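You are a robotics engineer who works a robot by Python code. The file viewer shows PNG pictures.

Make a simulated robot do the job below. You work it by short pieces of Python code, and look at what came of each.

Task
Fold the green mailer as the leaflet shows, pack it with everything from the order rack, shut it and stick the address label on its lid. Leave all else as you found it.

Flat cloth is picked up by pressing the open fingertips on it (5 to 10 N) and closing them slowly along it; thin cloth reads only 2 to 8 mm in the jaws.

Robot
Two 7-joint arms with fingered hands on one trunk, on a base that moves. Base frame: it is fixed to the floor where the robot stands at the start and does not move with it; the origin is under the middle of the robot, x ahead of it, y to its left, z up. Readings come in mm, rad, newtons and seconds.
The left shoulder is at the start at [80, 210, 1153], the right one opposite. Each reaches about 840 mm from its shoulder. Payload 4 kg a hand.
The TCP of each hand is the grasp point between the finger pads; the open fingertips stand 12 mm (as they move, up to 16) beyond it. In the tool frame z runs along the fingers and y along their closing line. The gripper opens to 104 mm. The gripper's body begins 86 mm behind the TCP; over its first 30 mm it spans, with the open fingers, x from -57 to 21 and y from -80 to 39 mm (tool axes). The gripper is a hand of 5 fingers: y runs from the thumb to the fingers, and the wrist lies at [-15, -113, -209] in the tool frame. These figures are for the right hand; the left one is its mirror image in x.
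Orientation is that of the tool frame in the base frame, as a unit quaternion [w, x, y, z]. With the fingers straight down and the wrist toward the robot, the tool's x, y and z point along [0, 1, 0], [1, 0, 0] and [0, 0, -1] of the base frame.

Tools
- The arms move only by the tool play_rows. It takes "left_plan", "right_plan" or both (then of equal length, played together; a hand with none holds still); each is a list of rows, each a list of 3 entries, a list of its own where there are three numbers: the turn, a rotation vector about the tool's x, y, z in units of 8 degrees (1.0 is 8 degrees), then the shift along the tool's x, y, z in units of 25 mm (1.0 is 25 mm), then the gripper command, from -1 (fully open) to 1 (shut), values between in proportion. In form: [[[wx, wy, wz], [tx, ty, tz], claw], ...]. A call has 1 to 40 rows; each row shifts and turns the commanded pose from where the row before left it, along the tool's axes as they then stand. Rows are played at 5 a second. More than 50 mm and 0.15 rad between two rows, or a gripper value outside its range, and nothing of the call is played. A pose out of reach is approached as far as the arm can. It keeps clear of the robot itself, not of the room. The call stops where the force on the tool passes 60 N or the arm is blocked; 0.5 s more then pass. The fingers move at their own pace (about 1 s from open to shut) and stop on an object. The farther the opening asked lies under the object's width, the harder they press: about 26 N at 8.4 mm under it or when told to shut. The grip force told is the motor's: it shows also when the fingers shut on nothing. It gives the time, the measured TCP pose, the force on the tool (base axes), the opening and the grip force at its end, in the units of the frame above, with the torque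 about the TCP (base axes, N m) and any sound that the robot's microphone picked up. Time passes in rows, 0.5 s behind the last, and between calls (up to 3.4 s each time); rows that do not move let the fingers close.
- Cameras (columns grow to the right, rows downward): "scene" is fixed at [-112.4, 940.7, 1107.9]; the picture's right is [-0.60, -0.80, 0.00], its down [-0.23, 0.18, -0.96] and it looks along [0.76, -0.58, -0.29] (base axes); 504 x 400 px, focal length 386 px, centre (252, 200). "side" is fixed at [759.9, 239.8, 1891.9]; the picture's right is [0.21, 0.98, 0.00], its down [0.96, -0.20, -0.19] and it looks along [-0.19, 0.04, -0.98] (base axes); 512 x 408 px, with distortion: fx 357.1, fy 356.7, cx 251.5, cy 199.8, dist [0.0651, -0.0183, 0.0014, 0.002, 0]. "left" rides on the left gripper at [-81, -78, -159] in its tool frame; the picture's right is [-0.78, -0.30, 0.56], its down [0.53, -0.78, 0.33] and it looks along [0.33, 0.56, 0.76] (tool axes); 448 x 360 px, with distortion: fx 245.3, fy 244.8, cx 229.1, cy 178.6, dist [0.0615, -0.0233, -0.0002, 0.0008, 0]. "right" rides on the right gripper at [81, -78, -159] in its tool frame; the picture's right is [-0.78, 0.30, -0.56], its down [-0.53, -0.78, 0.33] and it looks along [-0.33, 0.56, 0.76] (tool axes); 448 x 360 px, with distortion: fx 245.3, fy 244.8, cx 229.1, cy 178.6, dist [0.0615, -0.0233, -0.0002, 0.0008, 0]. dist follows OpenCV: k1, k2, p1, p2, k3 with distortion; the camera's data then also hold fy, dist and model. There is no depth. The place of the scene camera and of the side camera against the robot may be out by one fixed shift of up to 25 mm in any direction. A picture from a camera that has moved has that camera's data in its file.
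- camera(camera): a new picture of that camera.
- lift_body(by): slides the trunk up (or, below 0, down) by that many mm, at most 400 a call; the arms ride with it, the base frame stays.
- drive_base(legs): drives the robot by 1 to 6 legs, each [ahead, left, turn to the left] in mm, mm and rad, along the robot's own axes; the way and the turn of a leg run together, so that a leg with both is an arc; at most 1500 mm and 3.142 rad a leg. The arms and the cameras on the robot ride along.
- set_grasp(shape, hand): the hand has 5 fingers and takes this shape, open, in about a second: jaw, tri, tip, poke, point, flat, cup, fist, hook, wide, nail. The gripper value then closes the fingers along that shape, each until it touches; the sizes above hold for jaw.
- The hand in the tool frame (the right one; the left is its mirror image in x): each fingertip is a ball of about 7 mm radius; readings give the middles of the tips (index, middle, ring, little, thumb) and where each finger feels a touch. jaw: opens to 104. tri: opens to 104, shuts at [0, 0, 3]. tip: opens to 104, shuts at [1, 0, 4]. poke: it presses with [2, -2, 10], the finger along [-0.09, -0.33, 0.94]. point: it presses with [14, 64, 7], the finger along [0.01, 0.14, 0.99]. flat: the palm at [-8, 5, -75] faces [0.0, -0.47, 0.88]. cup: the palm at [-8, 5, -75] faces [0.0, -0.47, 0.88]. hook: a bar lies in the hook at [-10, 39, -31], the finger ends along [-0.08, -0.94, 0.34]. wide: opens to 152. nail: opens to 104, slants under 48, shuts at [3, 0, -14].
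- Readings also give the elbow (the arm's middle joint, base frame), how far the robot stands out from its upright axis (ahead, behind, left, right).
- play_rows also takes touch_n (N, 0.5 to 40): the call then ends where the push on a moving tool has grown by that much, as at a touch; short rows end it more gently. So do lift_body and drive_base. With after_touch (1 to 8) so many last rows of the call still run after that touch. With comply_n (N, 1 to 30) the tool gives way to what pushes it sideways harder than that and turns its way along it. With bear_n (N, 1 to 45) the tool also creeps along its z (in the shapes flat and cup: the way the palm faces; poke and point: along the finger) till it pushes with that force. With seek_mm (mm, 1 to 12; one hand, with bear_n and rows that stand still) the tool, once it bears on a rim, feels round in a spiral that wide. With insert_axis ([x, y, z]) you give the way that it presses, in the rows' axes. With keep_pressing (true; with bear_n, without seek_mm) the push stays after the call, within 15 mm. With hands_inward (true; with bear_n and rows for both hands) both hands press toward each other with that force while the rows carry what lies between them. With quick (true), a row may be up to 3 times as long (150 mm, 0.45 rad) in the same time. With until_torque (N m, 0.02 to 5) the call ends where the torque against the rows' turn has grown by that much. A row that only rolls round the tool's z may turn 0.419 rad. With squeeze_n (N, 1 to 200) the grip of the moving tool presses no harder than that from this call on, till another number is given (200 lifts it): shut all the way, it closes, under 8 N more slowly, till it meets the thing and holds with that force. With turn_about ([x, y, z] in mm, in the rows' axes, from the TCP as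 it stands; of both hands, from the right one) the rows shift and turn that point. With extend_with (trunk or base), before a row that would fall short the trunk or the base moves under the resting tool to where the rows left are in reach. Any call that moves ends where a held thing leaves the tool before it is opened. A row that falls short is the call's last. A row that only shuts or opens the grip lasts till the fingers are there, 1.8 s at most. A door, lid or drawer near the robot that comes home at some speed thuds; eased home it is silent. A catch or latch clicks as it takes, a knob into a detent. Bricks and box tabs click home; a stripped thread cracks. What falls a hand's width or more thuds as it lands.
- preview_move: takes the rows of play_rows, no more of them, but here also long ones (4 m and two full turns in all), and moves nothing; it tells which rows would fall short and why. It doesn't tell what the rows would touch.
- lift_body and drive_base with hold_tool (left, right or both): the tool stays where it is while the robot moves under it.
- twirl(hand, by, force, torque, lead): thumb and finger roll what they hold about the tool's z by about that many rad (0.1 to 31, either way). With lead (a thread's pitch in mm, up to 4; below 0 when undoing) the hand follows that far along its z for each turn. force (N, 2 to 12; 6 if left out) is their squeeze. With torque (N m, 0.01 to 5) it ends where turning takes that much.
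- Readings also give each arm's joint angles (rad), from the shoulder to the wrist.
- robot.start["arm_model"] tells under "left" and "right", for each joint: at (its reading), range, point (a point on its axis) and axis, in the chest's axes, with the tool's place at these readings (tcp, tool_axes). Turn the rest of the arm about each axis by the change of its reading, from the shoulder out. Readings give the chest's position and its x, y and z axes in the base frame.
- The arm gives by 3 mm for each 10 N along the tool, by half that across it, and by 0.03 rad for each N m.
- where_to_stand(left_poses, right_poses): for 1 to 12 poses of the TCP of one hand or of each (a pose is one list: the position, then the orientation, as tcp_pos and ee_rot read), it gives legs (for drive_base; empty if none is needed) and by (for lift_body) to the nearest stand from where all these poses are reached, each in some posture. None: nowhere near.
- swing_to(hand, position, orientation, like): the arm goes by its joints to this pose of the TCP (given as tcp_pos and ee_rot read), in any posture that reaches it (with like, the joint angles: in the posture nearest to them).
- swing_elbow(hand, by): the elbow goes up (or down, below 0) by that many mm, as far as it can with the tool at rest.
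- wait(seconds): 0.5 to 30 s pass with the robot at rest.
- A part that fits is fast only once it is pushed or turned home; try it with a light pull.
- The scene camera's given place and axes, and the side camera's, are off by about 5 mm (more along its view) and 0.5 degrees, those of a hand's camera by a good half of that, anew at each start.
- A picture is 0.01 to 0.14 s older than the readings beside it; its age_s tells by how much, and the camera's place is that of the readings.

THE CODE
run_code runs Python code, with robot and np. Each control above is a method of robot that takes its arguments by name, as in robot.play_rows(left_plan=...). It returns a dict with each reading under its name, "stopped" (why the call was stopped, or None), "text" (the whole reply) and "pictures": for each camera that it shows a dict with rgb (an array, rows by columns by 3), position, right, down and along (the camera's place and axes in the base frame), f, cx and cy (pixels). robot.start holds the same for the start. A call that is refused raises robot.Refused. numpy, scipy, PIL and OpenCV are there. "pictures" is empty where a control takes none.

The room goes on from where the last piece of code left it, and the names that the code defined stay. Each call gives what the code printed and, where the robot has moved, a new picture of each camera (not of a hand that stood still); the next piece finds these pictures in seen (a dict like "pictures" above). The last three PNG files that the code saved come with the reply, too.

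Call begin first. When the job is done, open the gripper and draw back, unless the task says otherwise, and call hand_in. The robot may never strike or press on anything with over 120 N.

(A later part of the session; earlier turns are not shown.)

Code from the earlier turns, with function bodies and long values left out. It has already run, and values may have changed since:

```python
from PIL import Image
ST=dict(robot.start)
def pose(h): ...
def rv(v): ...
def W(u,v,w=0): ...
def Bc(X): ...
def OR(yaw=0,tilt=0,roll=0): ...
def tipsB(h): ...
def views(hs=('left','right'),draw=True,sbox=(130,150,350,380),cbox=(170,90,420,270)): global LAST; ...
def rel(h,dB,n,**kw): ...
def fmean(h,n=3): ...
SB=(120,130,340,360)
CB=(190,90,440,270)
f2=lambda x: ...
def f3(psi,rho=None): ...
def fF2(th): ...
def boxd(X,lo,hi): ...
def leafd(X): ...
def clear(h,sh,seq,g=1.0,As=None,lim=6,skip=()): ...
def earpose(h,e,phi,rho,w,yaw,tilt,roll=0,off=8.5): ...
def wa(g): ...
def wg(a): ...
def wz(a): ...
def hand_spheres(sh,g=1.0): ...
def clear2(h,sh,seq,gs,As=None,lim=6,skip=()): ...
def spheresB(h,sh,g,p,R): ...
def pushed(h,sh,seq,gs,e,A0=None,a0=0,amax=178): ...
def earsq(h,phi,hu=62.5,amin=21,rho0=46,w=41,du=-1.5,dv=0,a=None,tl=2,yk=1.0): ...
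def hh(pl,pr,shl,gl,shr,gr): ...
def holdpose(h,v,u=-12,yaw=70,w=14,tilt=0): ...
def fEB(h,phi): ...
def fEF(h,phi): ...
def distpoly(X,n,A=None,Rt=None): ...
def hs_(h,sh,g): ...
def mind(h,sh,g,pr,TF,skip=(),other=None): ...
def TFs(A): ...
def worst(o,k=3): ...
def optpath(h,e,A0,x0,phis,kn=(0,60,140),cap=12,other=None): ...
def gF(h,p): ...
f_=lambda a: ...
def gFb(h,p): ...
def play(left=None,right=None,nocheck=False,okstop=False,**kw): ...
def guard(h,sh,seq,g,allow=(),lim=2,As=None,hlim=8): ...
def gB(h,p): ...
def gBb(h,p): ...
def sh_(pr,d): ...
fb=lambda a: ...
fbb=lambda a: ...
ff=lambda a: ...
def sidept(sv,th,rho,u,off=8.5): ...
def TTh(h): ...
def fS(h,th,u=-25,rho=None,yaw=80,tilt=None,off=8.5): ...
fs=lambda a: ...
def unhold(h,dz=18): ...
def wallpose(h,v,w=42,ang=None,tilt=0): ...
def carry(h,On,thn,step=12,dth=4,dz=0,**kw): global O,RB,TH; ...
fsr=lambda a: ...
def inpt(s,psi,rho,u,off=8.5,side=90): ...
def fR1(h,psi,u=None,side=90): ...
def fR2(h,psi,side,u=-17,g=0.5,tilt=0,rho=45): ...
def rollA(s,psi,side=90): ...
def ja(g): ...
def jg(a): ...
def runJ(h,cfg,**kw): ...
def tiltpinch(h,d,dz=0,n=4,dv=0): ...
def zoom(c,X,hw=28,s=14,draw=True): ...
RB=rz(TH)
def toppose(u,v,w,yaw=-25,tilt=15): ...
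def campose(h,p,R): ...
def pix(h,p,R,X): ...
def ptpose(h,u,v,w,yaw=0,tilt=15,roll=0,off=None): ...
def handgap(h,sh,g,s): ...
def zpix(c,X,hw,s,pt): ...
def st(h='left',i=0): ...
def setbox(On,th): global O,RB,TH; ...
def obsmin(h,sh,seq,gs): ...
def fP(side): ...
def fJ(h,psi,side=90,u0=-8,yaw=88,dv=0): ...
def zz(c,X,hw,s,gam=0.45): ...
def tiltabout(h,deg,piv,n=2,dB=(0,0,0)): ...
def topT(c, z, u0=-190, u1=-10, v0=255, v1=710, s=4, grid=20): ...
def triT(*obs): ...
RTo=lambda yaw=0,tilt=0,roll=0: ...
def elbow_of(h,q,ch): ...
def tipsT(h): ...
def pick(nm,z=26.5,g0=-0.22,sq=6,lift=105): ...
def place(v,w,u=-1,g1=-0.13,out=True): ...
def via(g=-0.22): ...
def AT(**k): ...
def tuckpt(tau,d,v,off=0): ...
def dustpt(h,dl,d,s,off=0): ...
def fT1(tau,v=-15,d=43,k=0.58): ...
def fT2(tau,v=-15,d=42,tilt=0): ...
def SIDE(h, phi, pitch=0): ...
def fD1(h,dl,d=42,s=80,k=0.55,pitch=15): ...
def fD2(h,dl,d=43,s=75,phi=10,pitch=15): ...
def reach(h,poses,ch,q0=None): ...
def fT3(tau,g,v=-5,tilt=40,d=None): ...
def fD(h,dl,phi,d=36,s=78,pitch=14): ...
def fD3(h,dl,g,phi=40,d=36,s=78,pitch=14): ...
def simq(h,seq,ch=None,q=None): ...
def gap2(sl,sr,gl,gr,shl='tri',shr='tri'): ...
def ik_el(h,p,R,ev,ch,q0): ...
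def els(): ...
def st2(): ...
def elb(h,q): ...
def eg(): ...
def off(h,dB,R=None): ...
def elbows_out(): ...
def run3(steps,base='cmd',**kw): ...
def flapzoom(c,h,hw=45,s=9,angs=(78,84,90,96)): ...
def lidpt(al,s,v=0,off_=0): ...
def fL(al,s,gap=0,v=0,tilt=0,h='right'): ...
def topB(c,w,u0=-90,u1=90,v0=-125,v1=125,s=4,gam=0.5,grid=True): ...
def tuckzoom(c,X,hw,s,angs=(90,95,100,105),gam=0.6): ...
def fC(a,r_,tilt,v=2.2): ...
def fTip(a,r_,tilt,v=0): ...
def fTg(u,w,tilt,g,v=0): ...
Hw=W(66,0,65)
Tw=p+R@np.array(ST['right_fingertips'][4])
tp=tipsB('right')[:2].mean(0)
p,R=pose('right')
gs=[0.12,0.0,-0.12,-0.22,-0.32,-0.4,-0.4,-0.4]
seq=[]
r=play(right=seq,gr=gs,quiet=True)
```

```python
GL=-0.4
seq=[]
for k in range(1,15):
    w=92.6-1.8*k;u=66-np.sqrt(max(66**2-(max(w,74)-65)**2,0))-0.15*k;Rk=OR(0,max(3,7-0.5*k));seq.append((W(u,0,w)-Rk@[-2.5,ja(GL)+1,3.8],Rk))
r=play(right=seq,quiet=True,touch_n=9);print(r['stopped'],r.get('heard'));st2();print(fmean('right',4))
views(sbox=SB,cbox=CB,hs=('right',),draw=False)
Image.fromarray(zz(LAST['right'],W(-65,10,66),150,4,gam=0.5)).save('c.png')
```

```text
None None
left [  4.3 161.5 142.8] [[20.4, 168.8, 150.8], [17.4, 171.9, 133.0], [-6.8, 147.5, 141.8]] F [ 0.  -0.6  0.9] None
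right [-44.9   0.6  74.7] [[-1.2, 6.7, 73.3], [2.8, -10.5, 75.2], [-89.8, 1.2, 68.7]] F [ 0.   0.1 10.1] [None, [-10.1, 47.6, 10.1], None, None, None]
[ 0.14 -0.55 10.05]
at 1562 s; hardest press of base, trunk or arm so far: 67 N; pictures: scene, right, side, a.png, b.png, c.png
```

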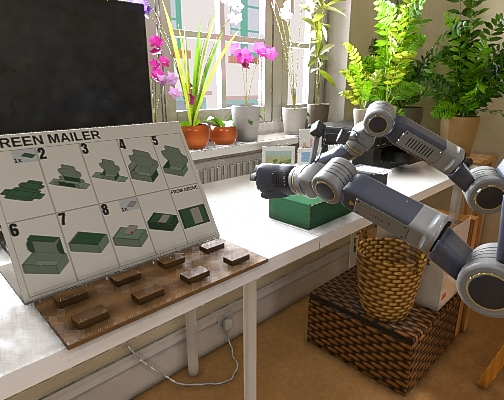

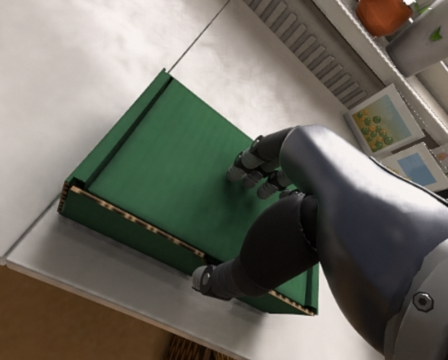

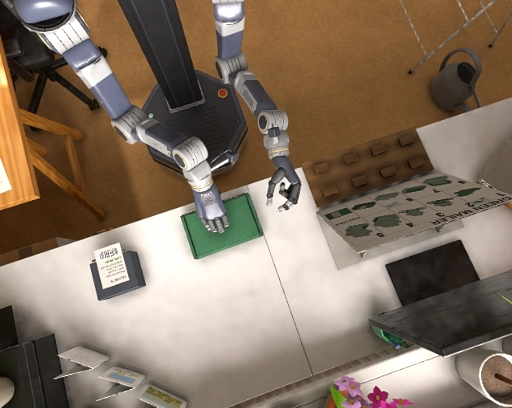

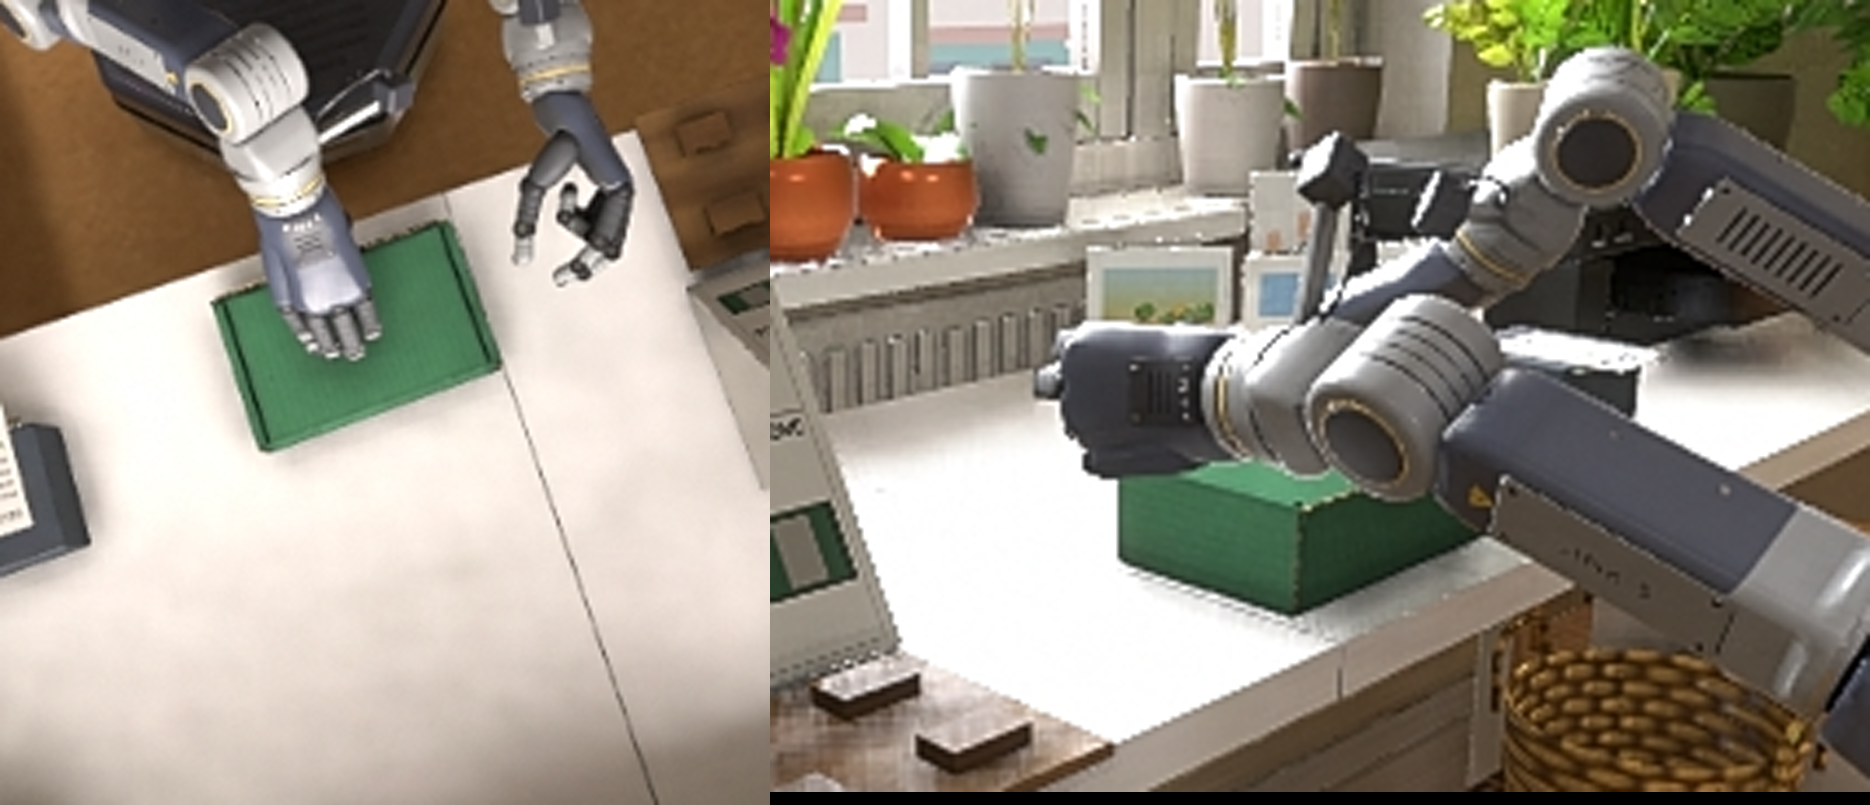

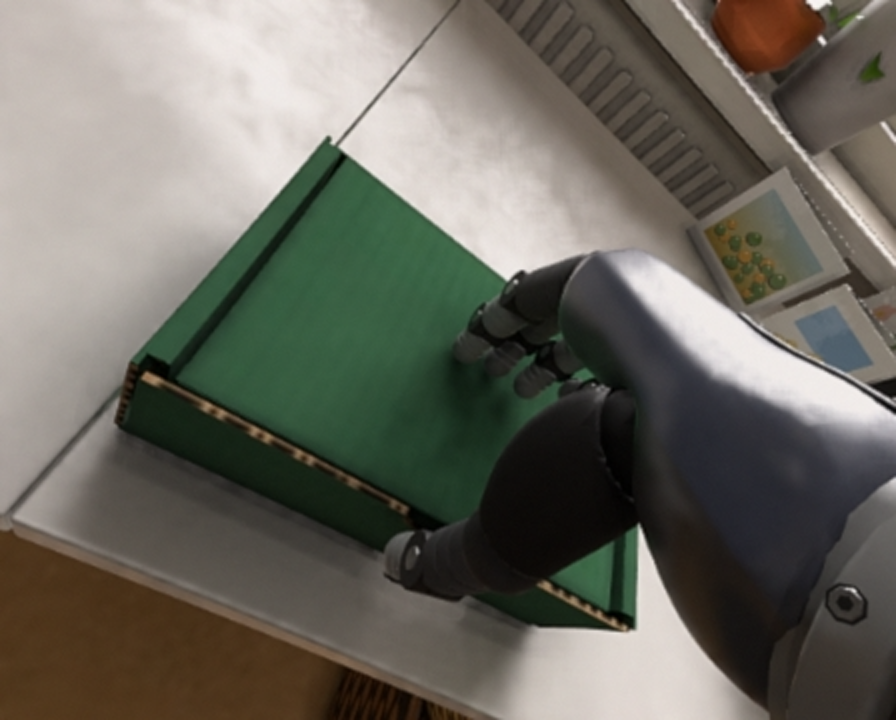

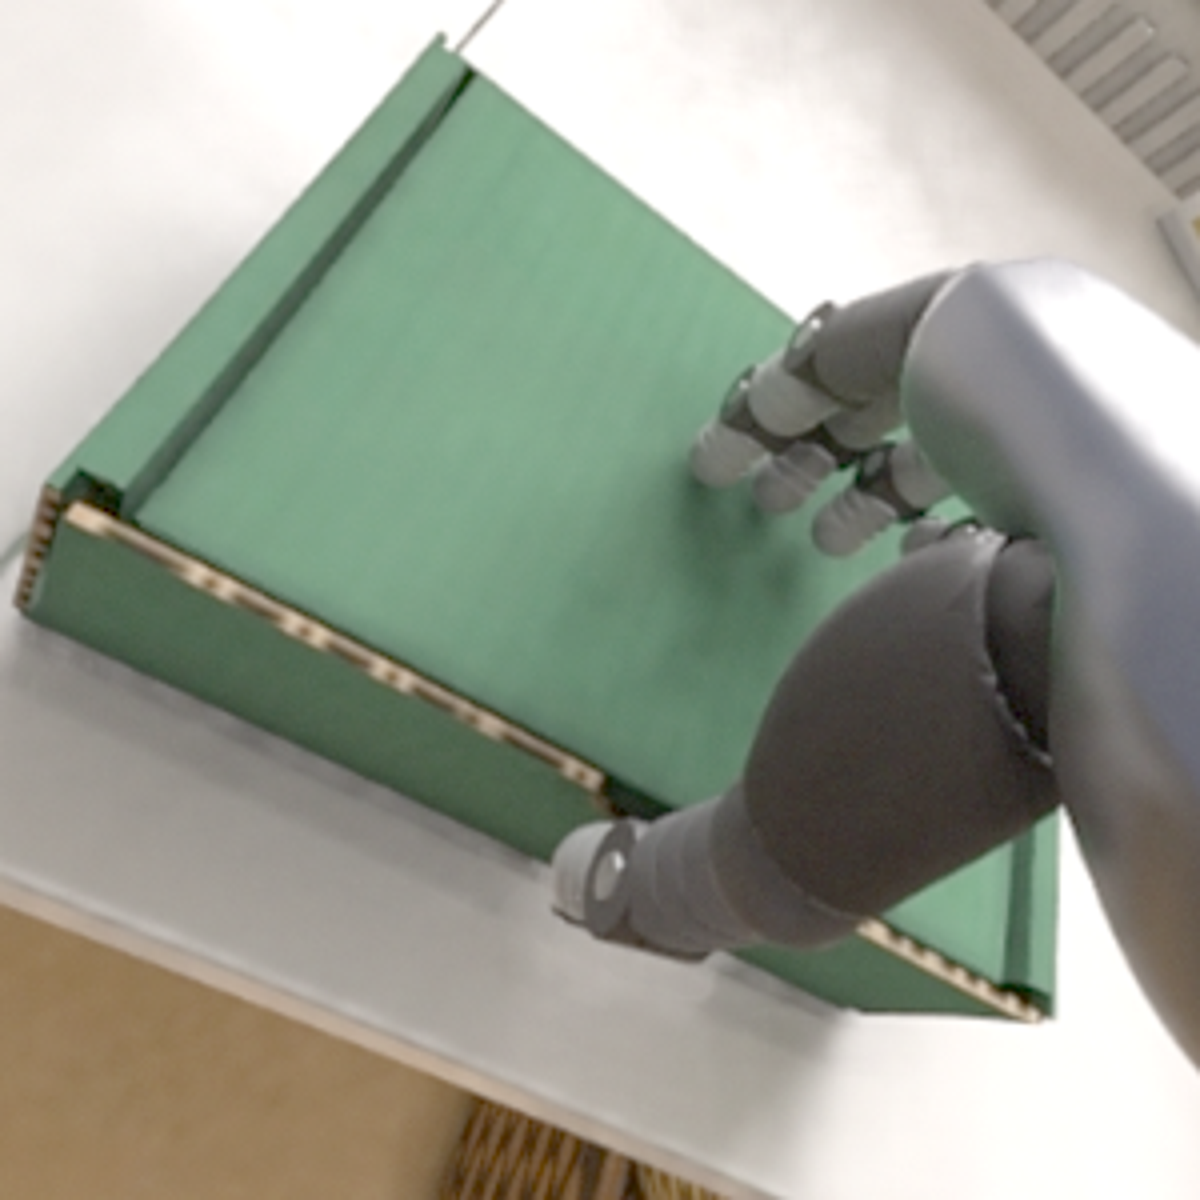

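```python
print(r['text'])
r=rel('right',(0,0,10),6);st2();print(fmean('right',5))
views(sbox=SB,cbox=CB,hs=('right',),draw=False)
Image.fromarray(zz(LAST['right'],W(-65,10,66),150,4,gam=0.5)).save('c.png')
```

```text
t: 1560.6
left_tcp_pos: [593.2, 356.8, 877.2]
left_ee_rot: [0.581, 0.262, 0.743, -0.203]
left_force: [0.1, -0.6, 0.9]
left_torque: [-0.03, 0.01, -0.01]
left_width: 19.5
left_finger_force: 0.1
left_shape: tri
left_fingertips: [[-9.1, 16.7, 3.6], [9.2, 16.6, 3.7], [25.0, -6.7, -56.3], [36.6, -8.0, -61.9], [0.3, -17.7, 2.8]]
left_joint angles: [-0.253, 0.248, 0.372, 1.674, 0.414, -0.592, 0.93]
left_elbow: [91.8, 320.2, 800.3]
right_tcp_pos: [567.2, 190.6, 809.1]
right_ee_rot: [0.021, 0.656, 0.754, 0.026]
right_force: [0.0, 0.1, 10.1]
right_torque: [-0.02, -0.45, -0.02]
right_width: 74.4
right_finger_force: 0.0
right_shape: jaw
right_fingertips: [[6.2, 43.5, 4.3], [-11.0, 47.6, 2.7], [-26.6, 43.4, 0.2], [-42.2, 42.4, -13.3], [0.4, -45.2, 3.0]]
right_touch: [-, [-10.1, 47.6, 10.1], -, -, -]
right_joint angles: [-0.288, 0.693, -0.283, 1.405, -0.173, -1.452, 0.518]
right_elbow: [254.8, -13.7, 850.4]
right joints allow a turn about the tool's z of: [1.745, -2.269]
trunk travel left (down, up): [-468.0, 372.0]
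robot x, y, heading: [-17.1, 116.4, 0.128]
stands out: [661.0, 270.0, 289.0, 290.0]
chest position: [-14.3, 119.0, 1091.6]
chest axes: [[0.9921, 0.1256, -0.0014], [-0.1256, 0.9921, -0.0003], [0.0013, 0.0005, 1.0]]
hardest press of base, trunk or arm so far: 67 N
stops so far: 6, the hardest at 64 N
left [  4.7 161.5 142.6] [[20.8, 168.8, 150.6], [17.8, 171.9, 132.8], [-6.4, 147.5, 141.6]] F [0.2 0.3 0.1] None
right [-45.4   2.2  77.4] [[-1.7, 8.4, 75.4], [0.2, -9.2, 75.7], [-90.3, 2.7, 72.1]] F [0.1 0.6 2.1] [None, [-9.1, 46.8, 11.7], None, None, None]
[-0.55  0.68  1.45]
at 1566 s; hardest press of base, trunk or arm so far: 67 N; pictures: scene, right, side, a.png, b.png, c.png
```

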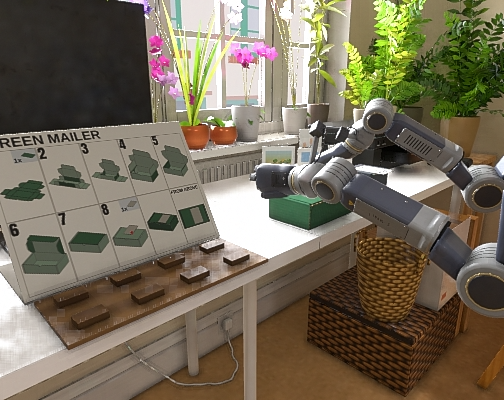

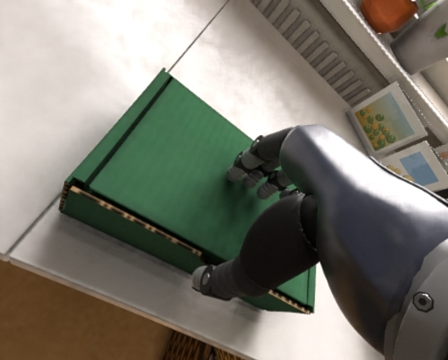

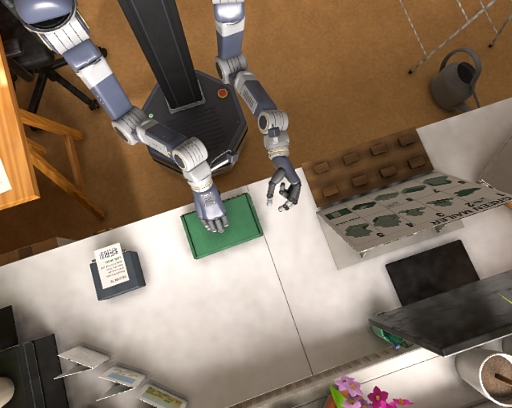

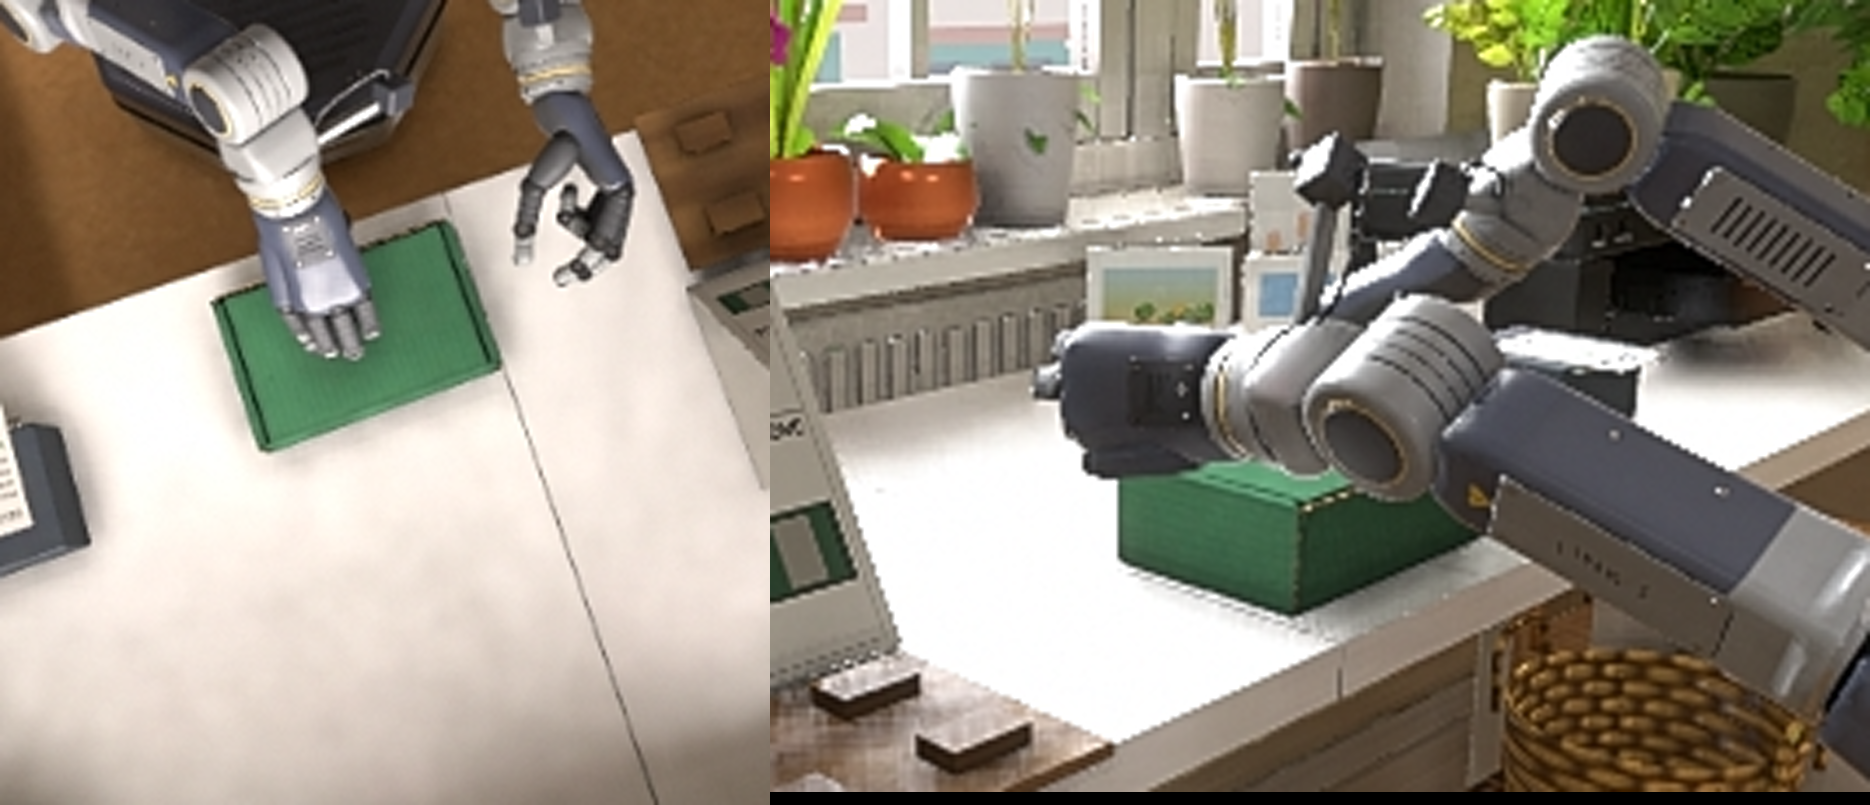

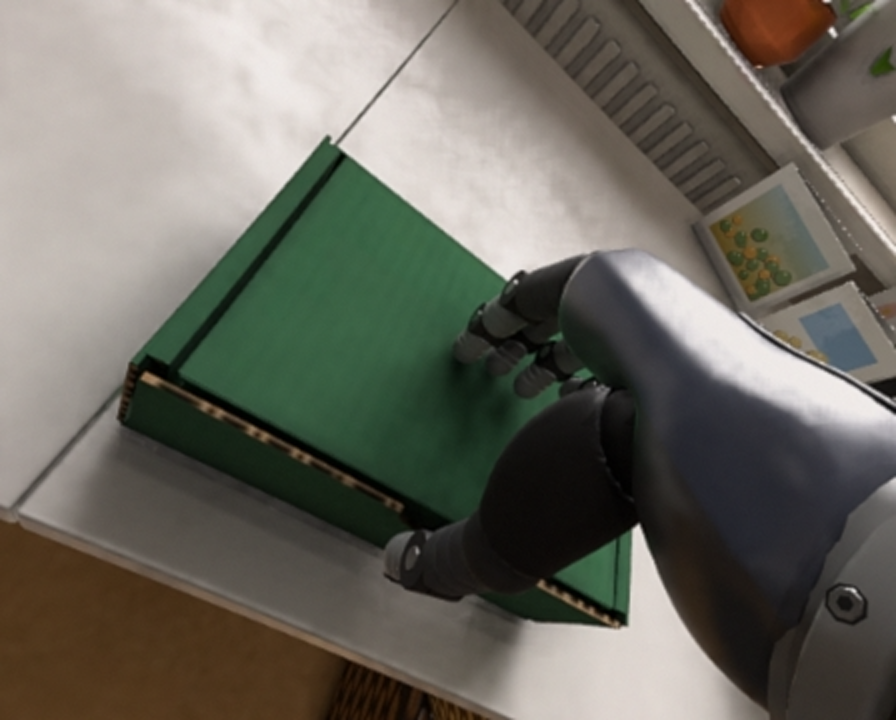

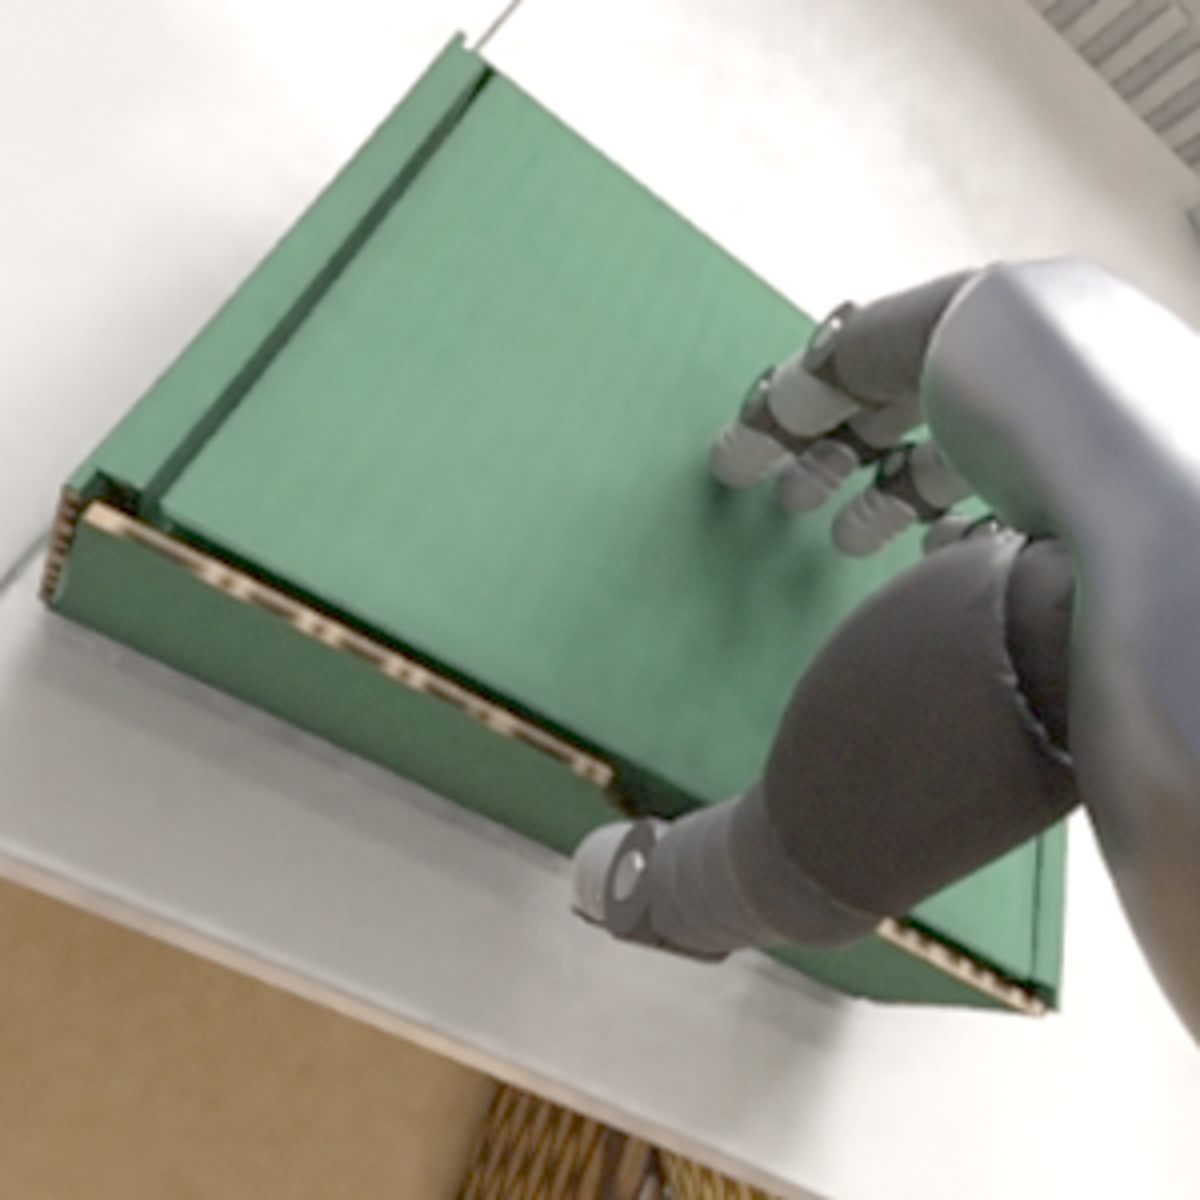

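```python
r=rel('right',(0,0,7),6);st2();print(fmean('right',5))
views(sbox=SB,cbox=CB,hs=('right',),draw=False)
Image.fromarray(zz(LAST['right'],W(-65,10,66),150,4,gam=0.5)).save('c.png')
```

```text
left [  4.8 161.5 142.5] [[20.9, 168.8, 150.5], [17.9, 171.9, 132.7], [-6.3, 147.5, 141.5]] F [-0.5  0.3  1.1] None
right [-45.5   1.4  85.5] [[-1.8, 7.5, 83.4], [1.5, -9.7, 83.7], [-90.5, 2.0, 80.3]] F [ 0.7 -0.7  0.8] [None, [-8.7, 48.2, 11.8], None, None, None]
[ 0.43 -0.2   0.71]
at 1568 s; hardest press of base, trunk or arm so far: 67 N; pictures: scene, right, side, a.png, b.png, c.png
```

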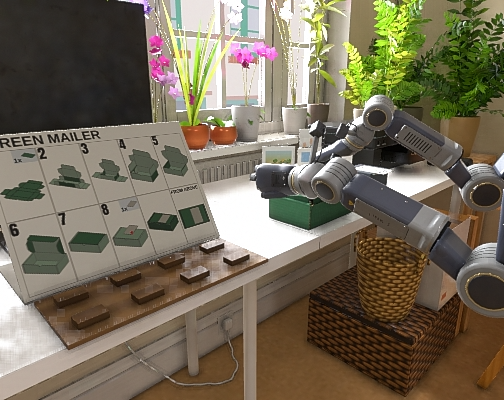

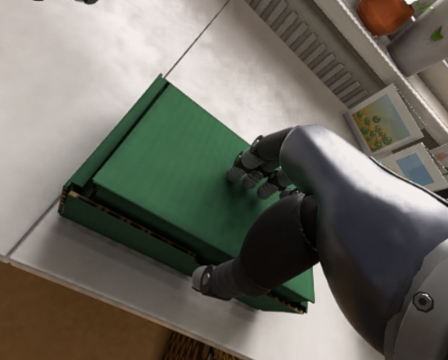

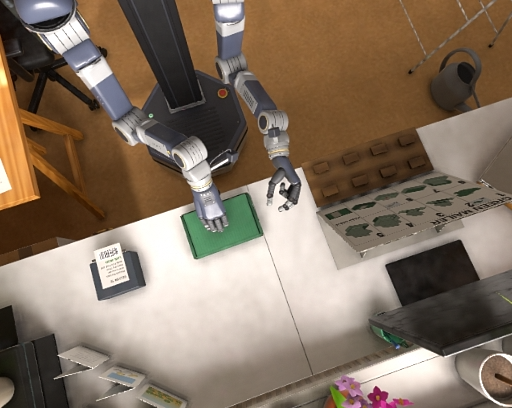

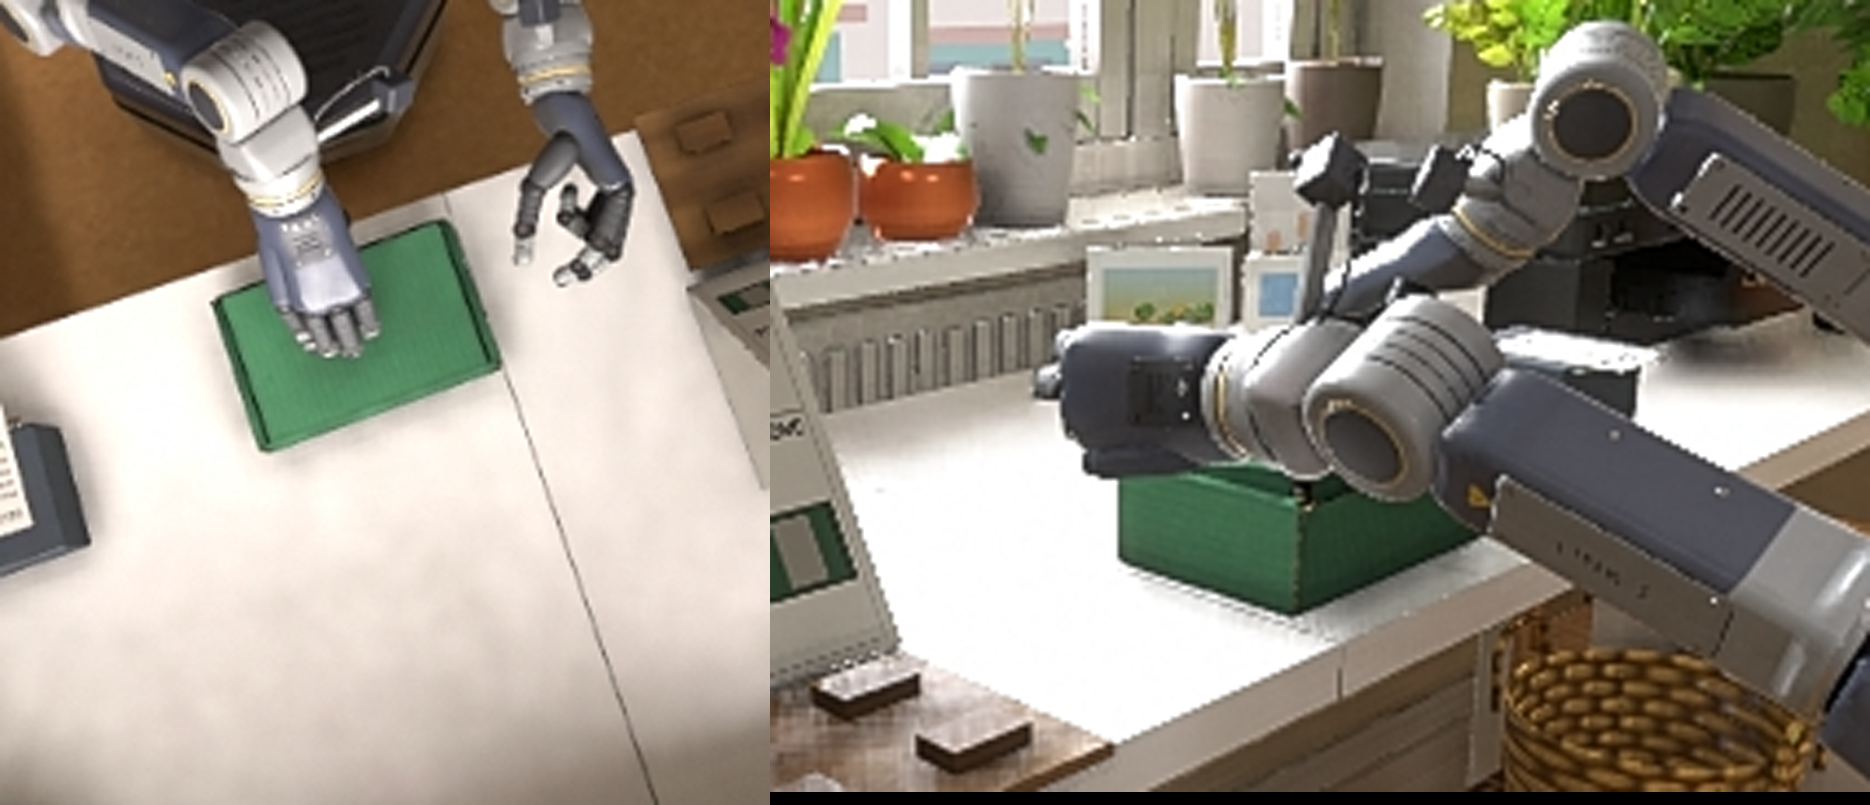

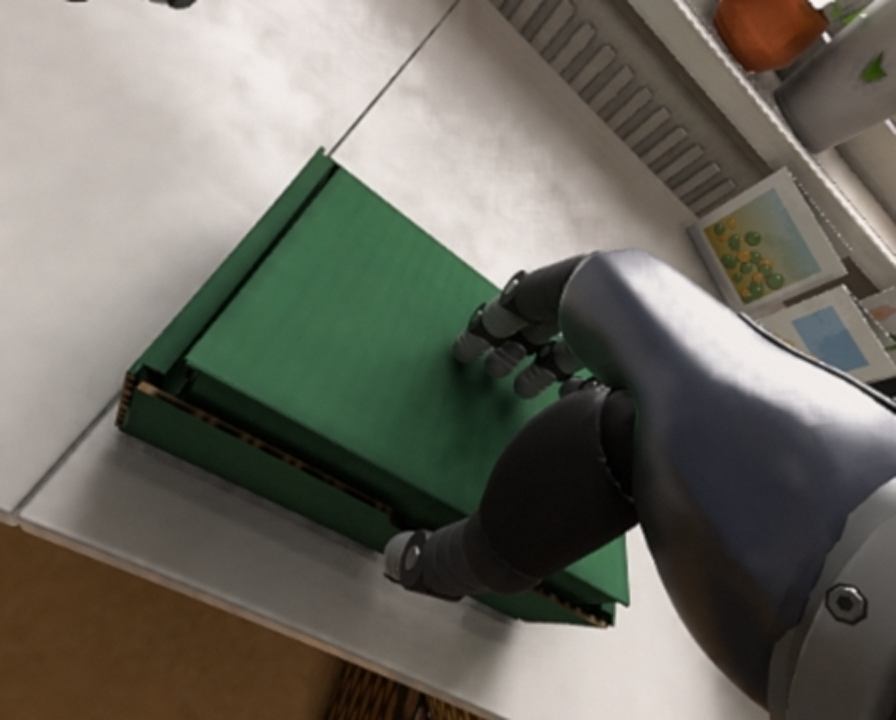

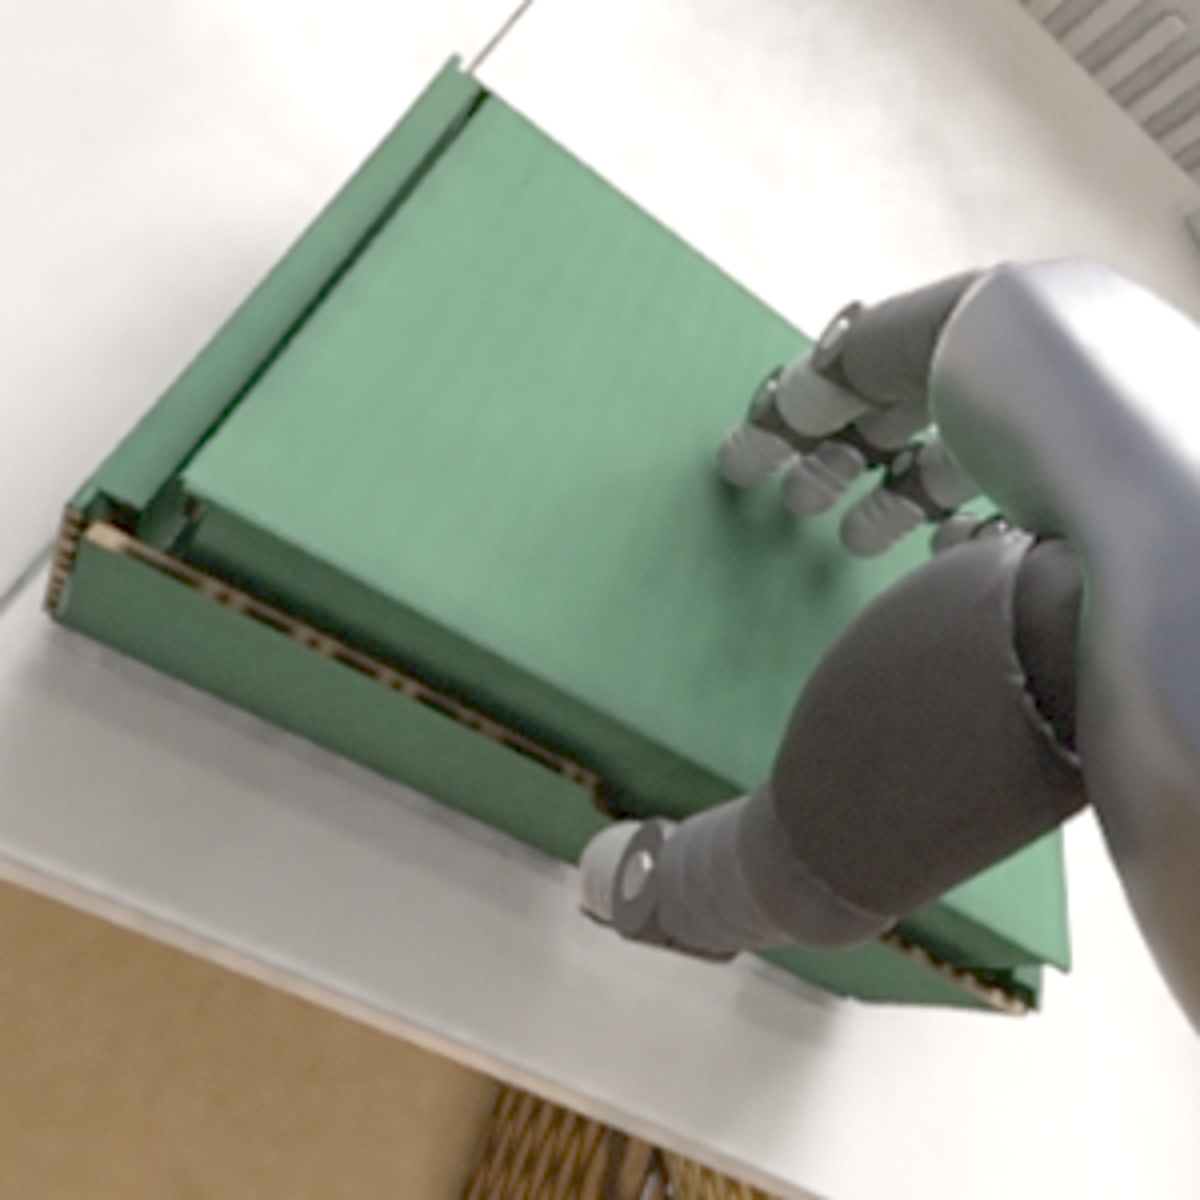

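```python
Rk=OR(0,2)
def fF(u,w,v=0,R=None,a=None):
    R=Rk if R is None else R;return (W(u,v,w)-R@[-2.5,(ja(GL)+1) if a is None else a,3.8],R)
seq=[fF(-1,81),fF(-2,78)]+[fF(u,78) for u in np.linspace(-6,-50,12)]
r=play(right=seq,quiet=True);st2();print(fmean('right',4))
for k in range(7):
    r=rel('right',(0,0,-2.5),3);F=fmean('right',3);print(k,tipsB('right')[:2].round(1).tolist(),F.round(1),r.get('heard'))
    if F[2]>19: break
views(sbox=SB,cbox=CB,hs=('right',),draw=False)
Image.fromarray(zz(LAST['right'],W(-45,10,66),150,4,gam=0.5)).save('c.png')
```

```text
left [  4.7 161.5 142.6] [[20.8, 168.8, 150.6], [17.8, 171.9, 132.8], [-6.4, 147.5, 141.6]] F [-0.4  0.5 -0.2] None
right [-94.9   1.7  78.1] [[-51.3, 7.8, 75.6], [-47.3, -8.8, 76.2], [-140.0, 2.2, 73.2]] F [ 0.4 -0.2  0.5] [None, [-8.8, 48.2, 12.8], None, None, None]
[0.22 0.16 1.09]
0 [[-50.8, 7.8, 73.5], [-47.1, -9.0, 73.8]] [ 0.4 -0.1  0.8] None
1 [[-52.4, 8.1, 71.7], [-48.9, -9.4, 73.5]] [ 0.  -0.7  0.9] None
2 [[-51.9, 6.4, 71.6], [-49.5, -11.1, 72.2]] [-0.6 -0.1  5. ] None
3 [[-51.9, 8.4, 71.5], [-49.6, -9.1, 72.1]] [-2.3 -0.6  7.9] None
4 [[-50.7, 9.1, 71.6], [-48.4, -8.6, 71.8]] [-3.7 -1.6 10.7] None
5 [[-51.2, 7.1, 71.8], [-48.9, -10.5, 72.1]] [-5.3 -1.7 14.6] None
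6 [[-50.6, 7.0, 72.0], [-47.7, -10.3, 73.0]] [-6.7 -2.  17.1] None
at 1585 s; hardest press of base, trunk or arm so far: 67 N; pictures: scene, right, side, a.png, b.png, c.png
```

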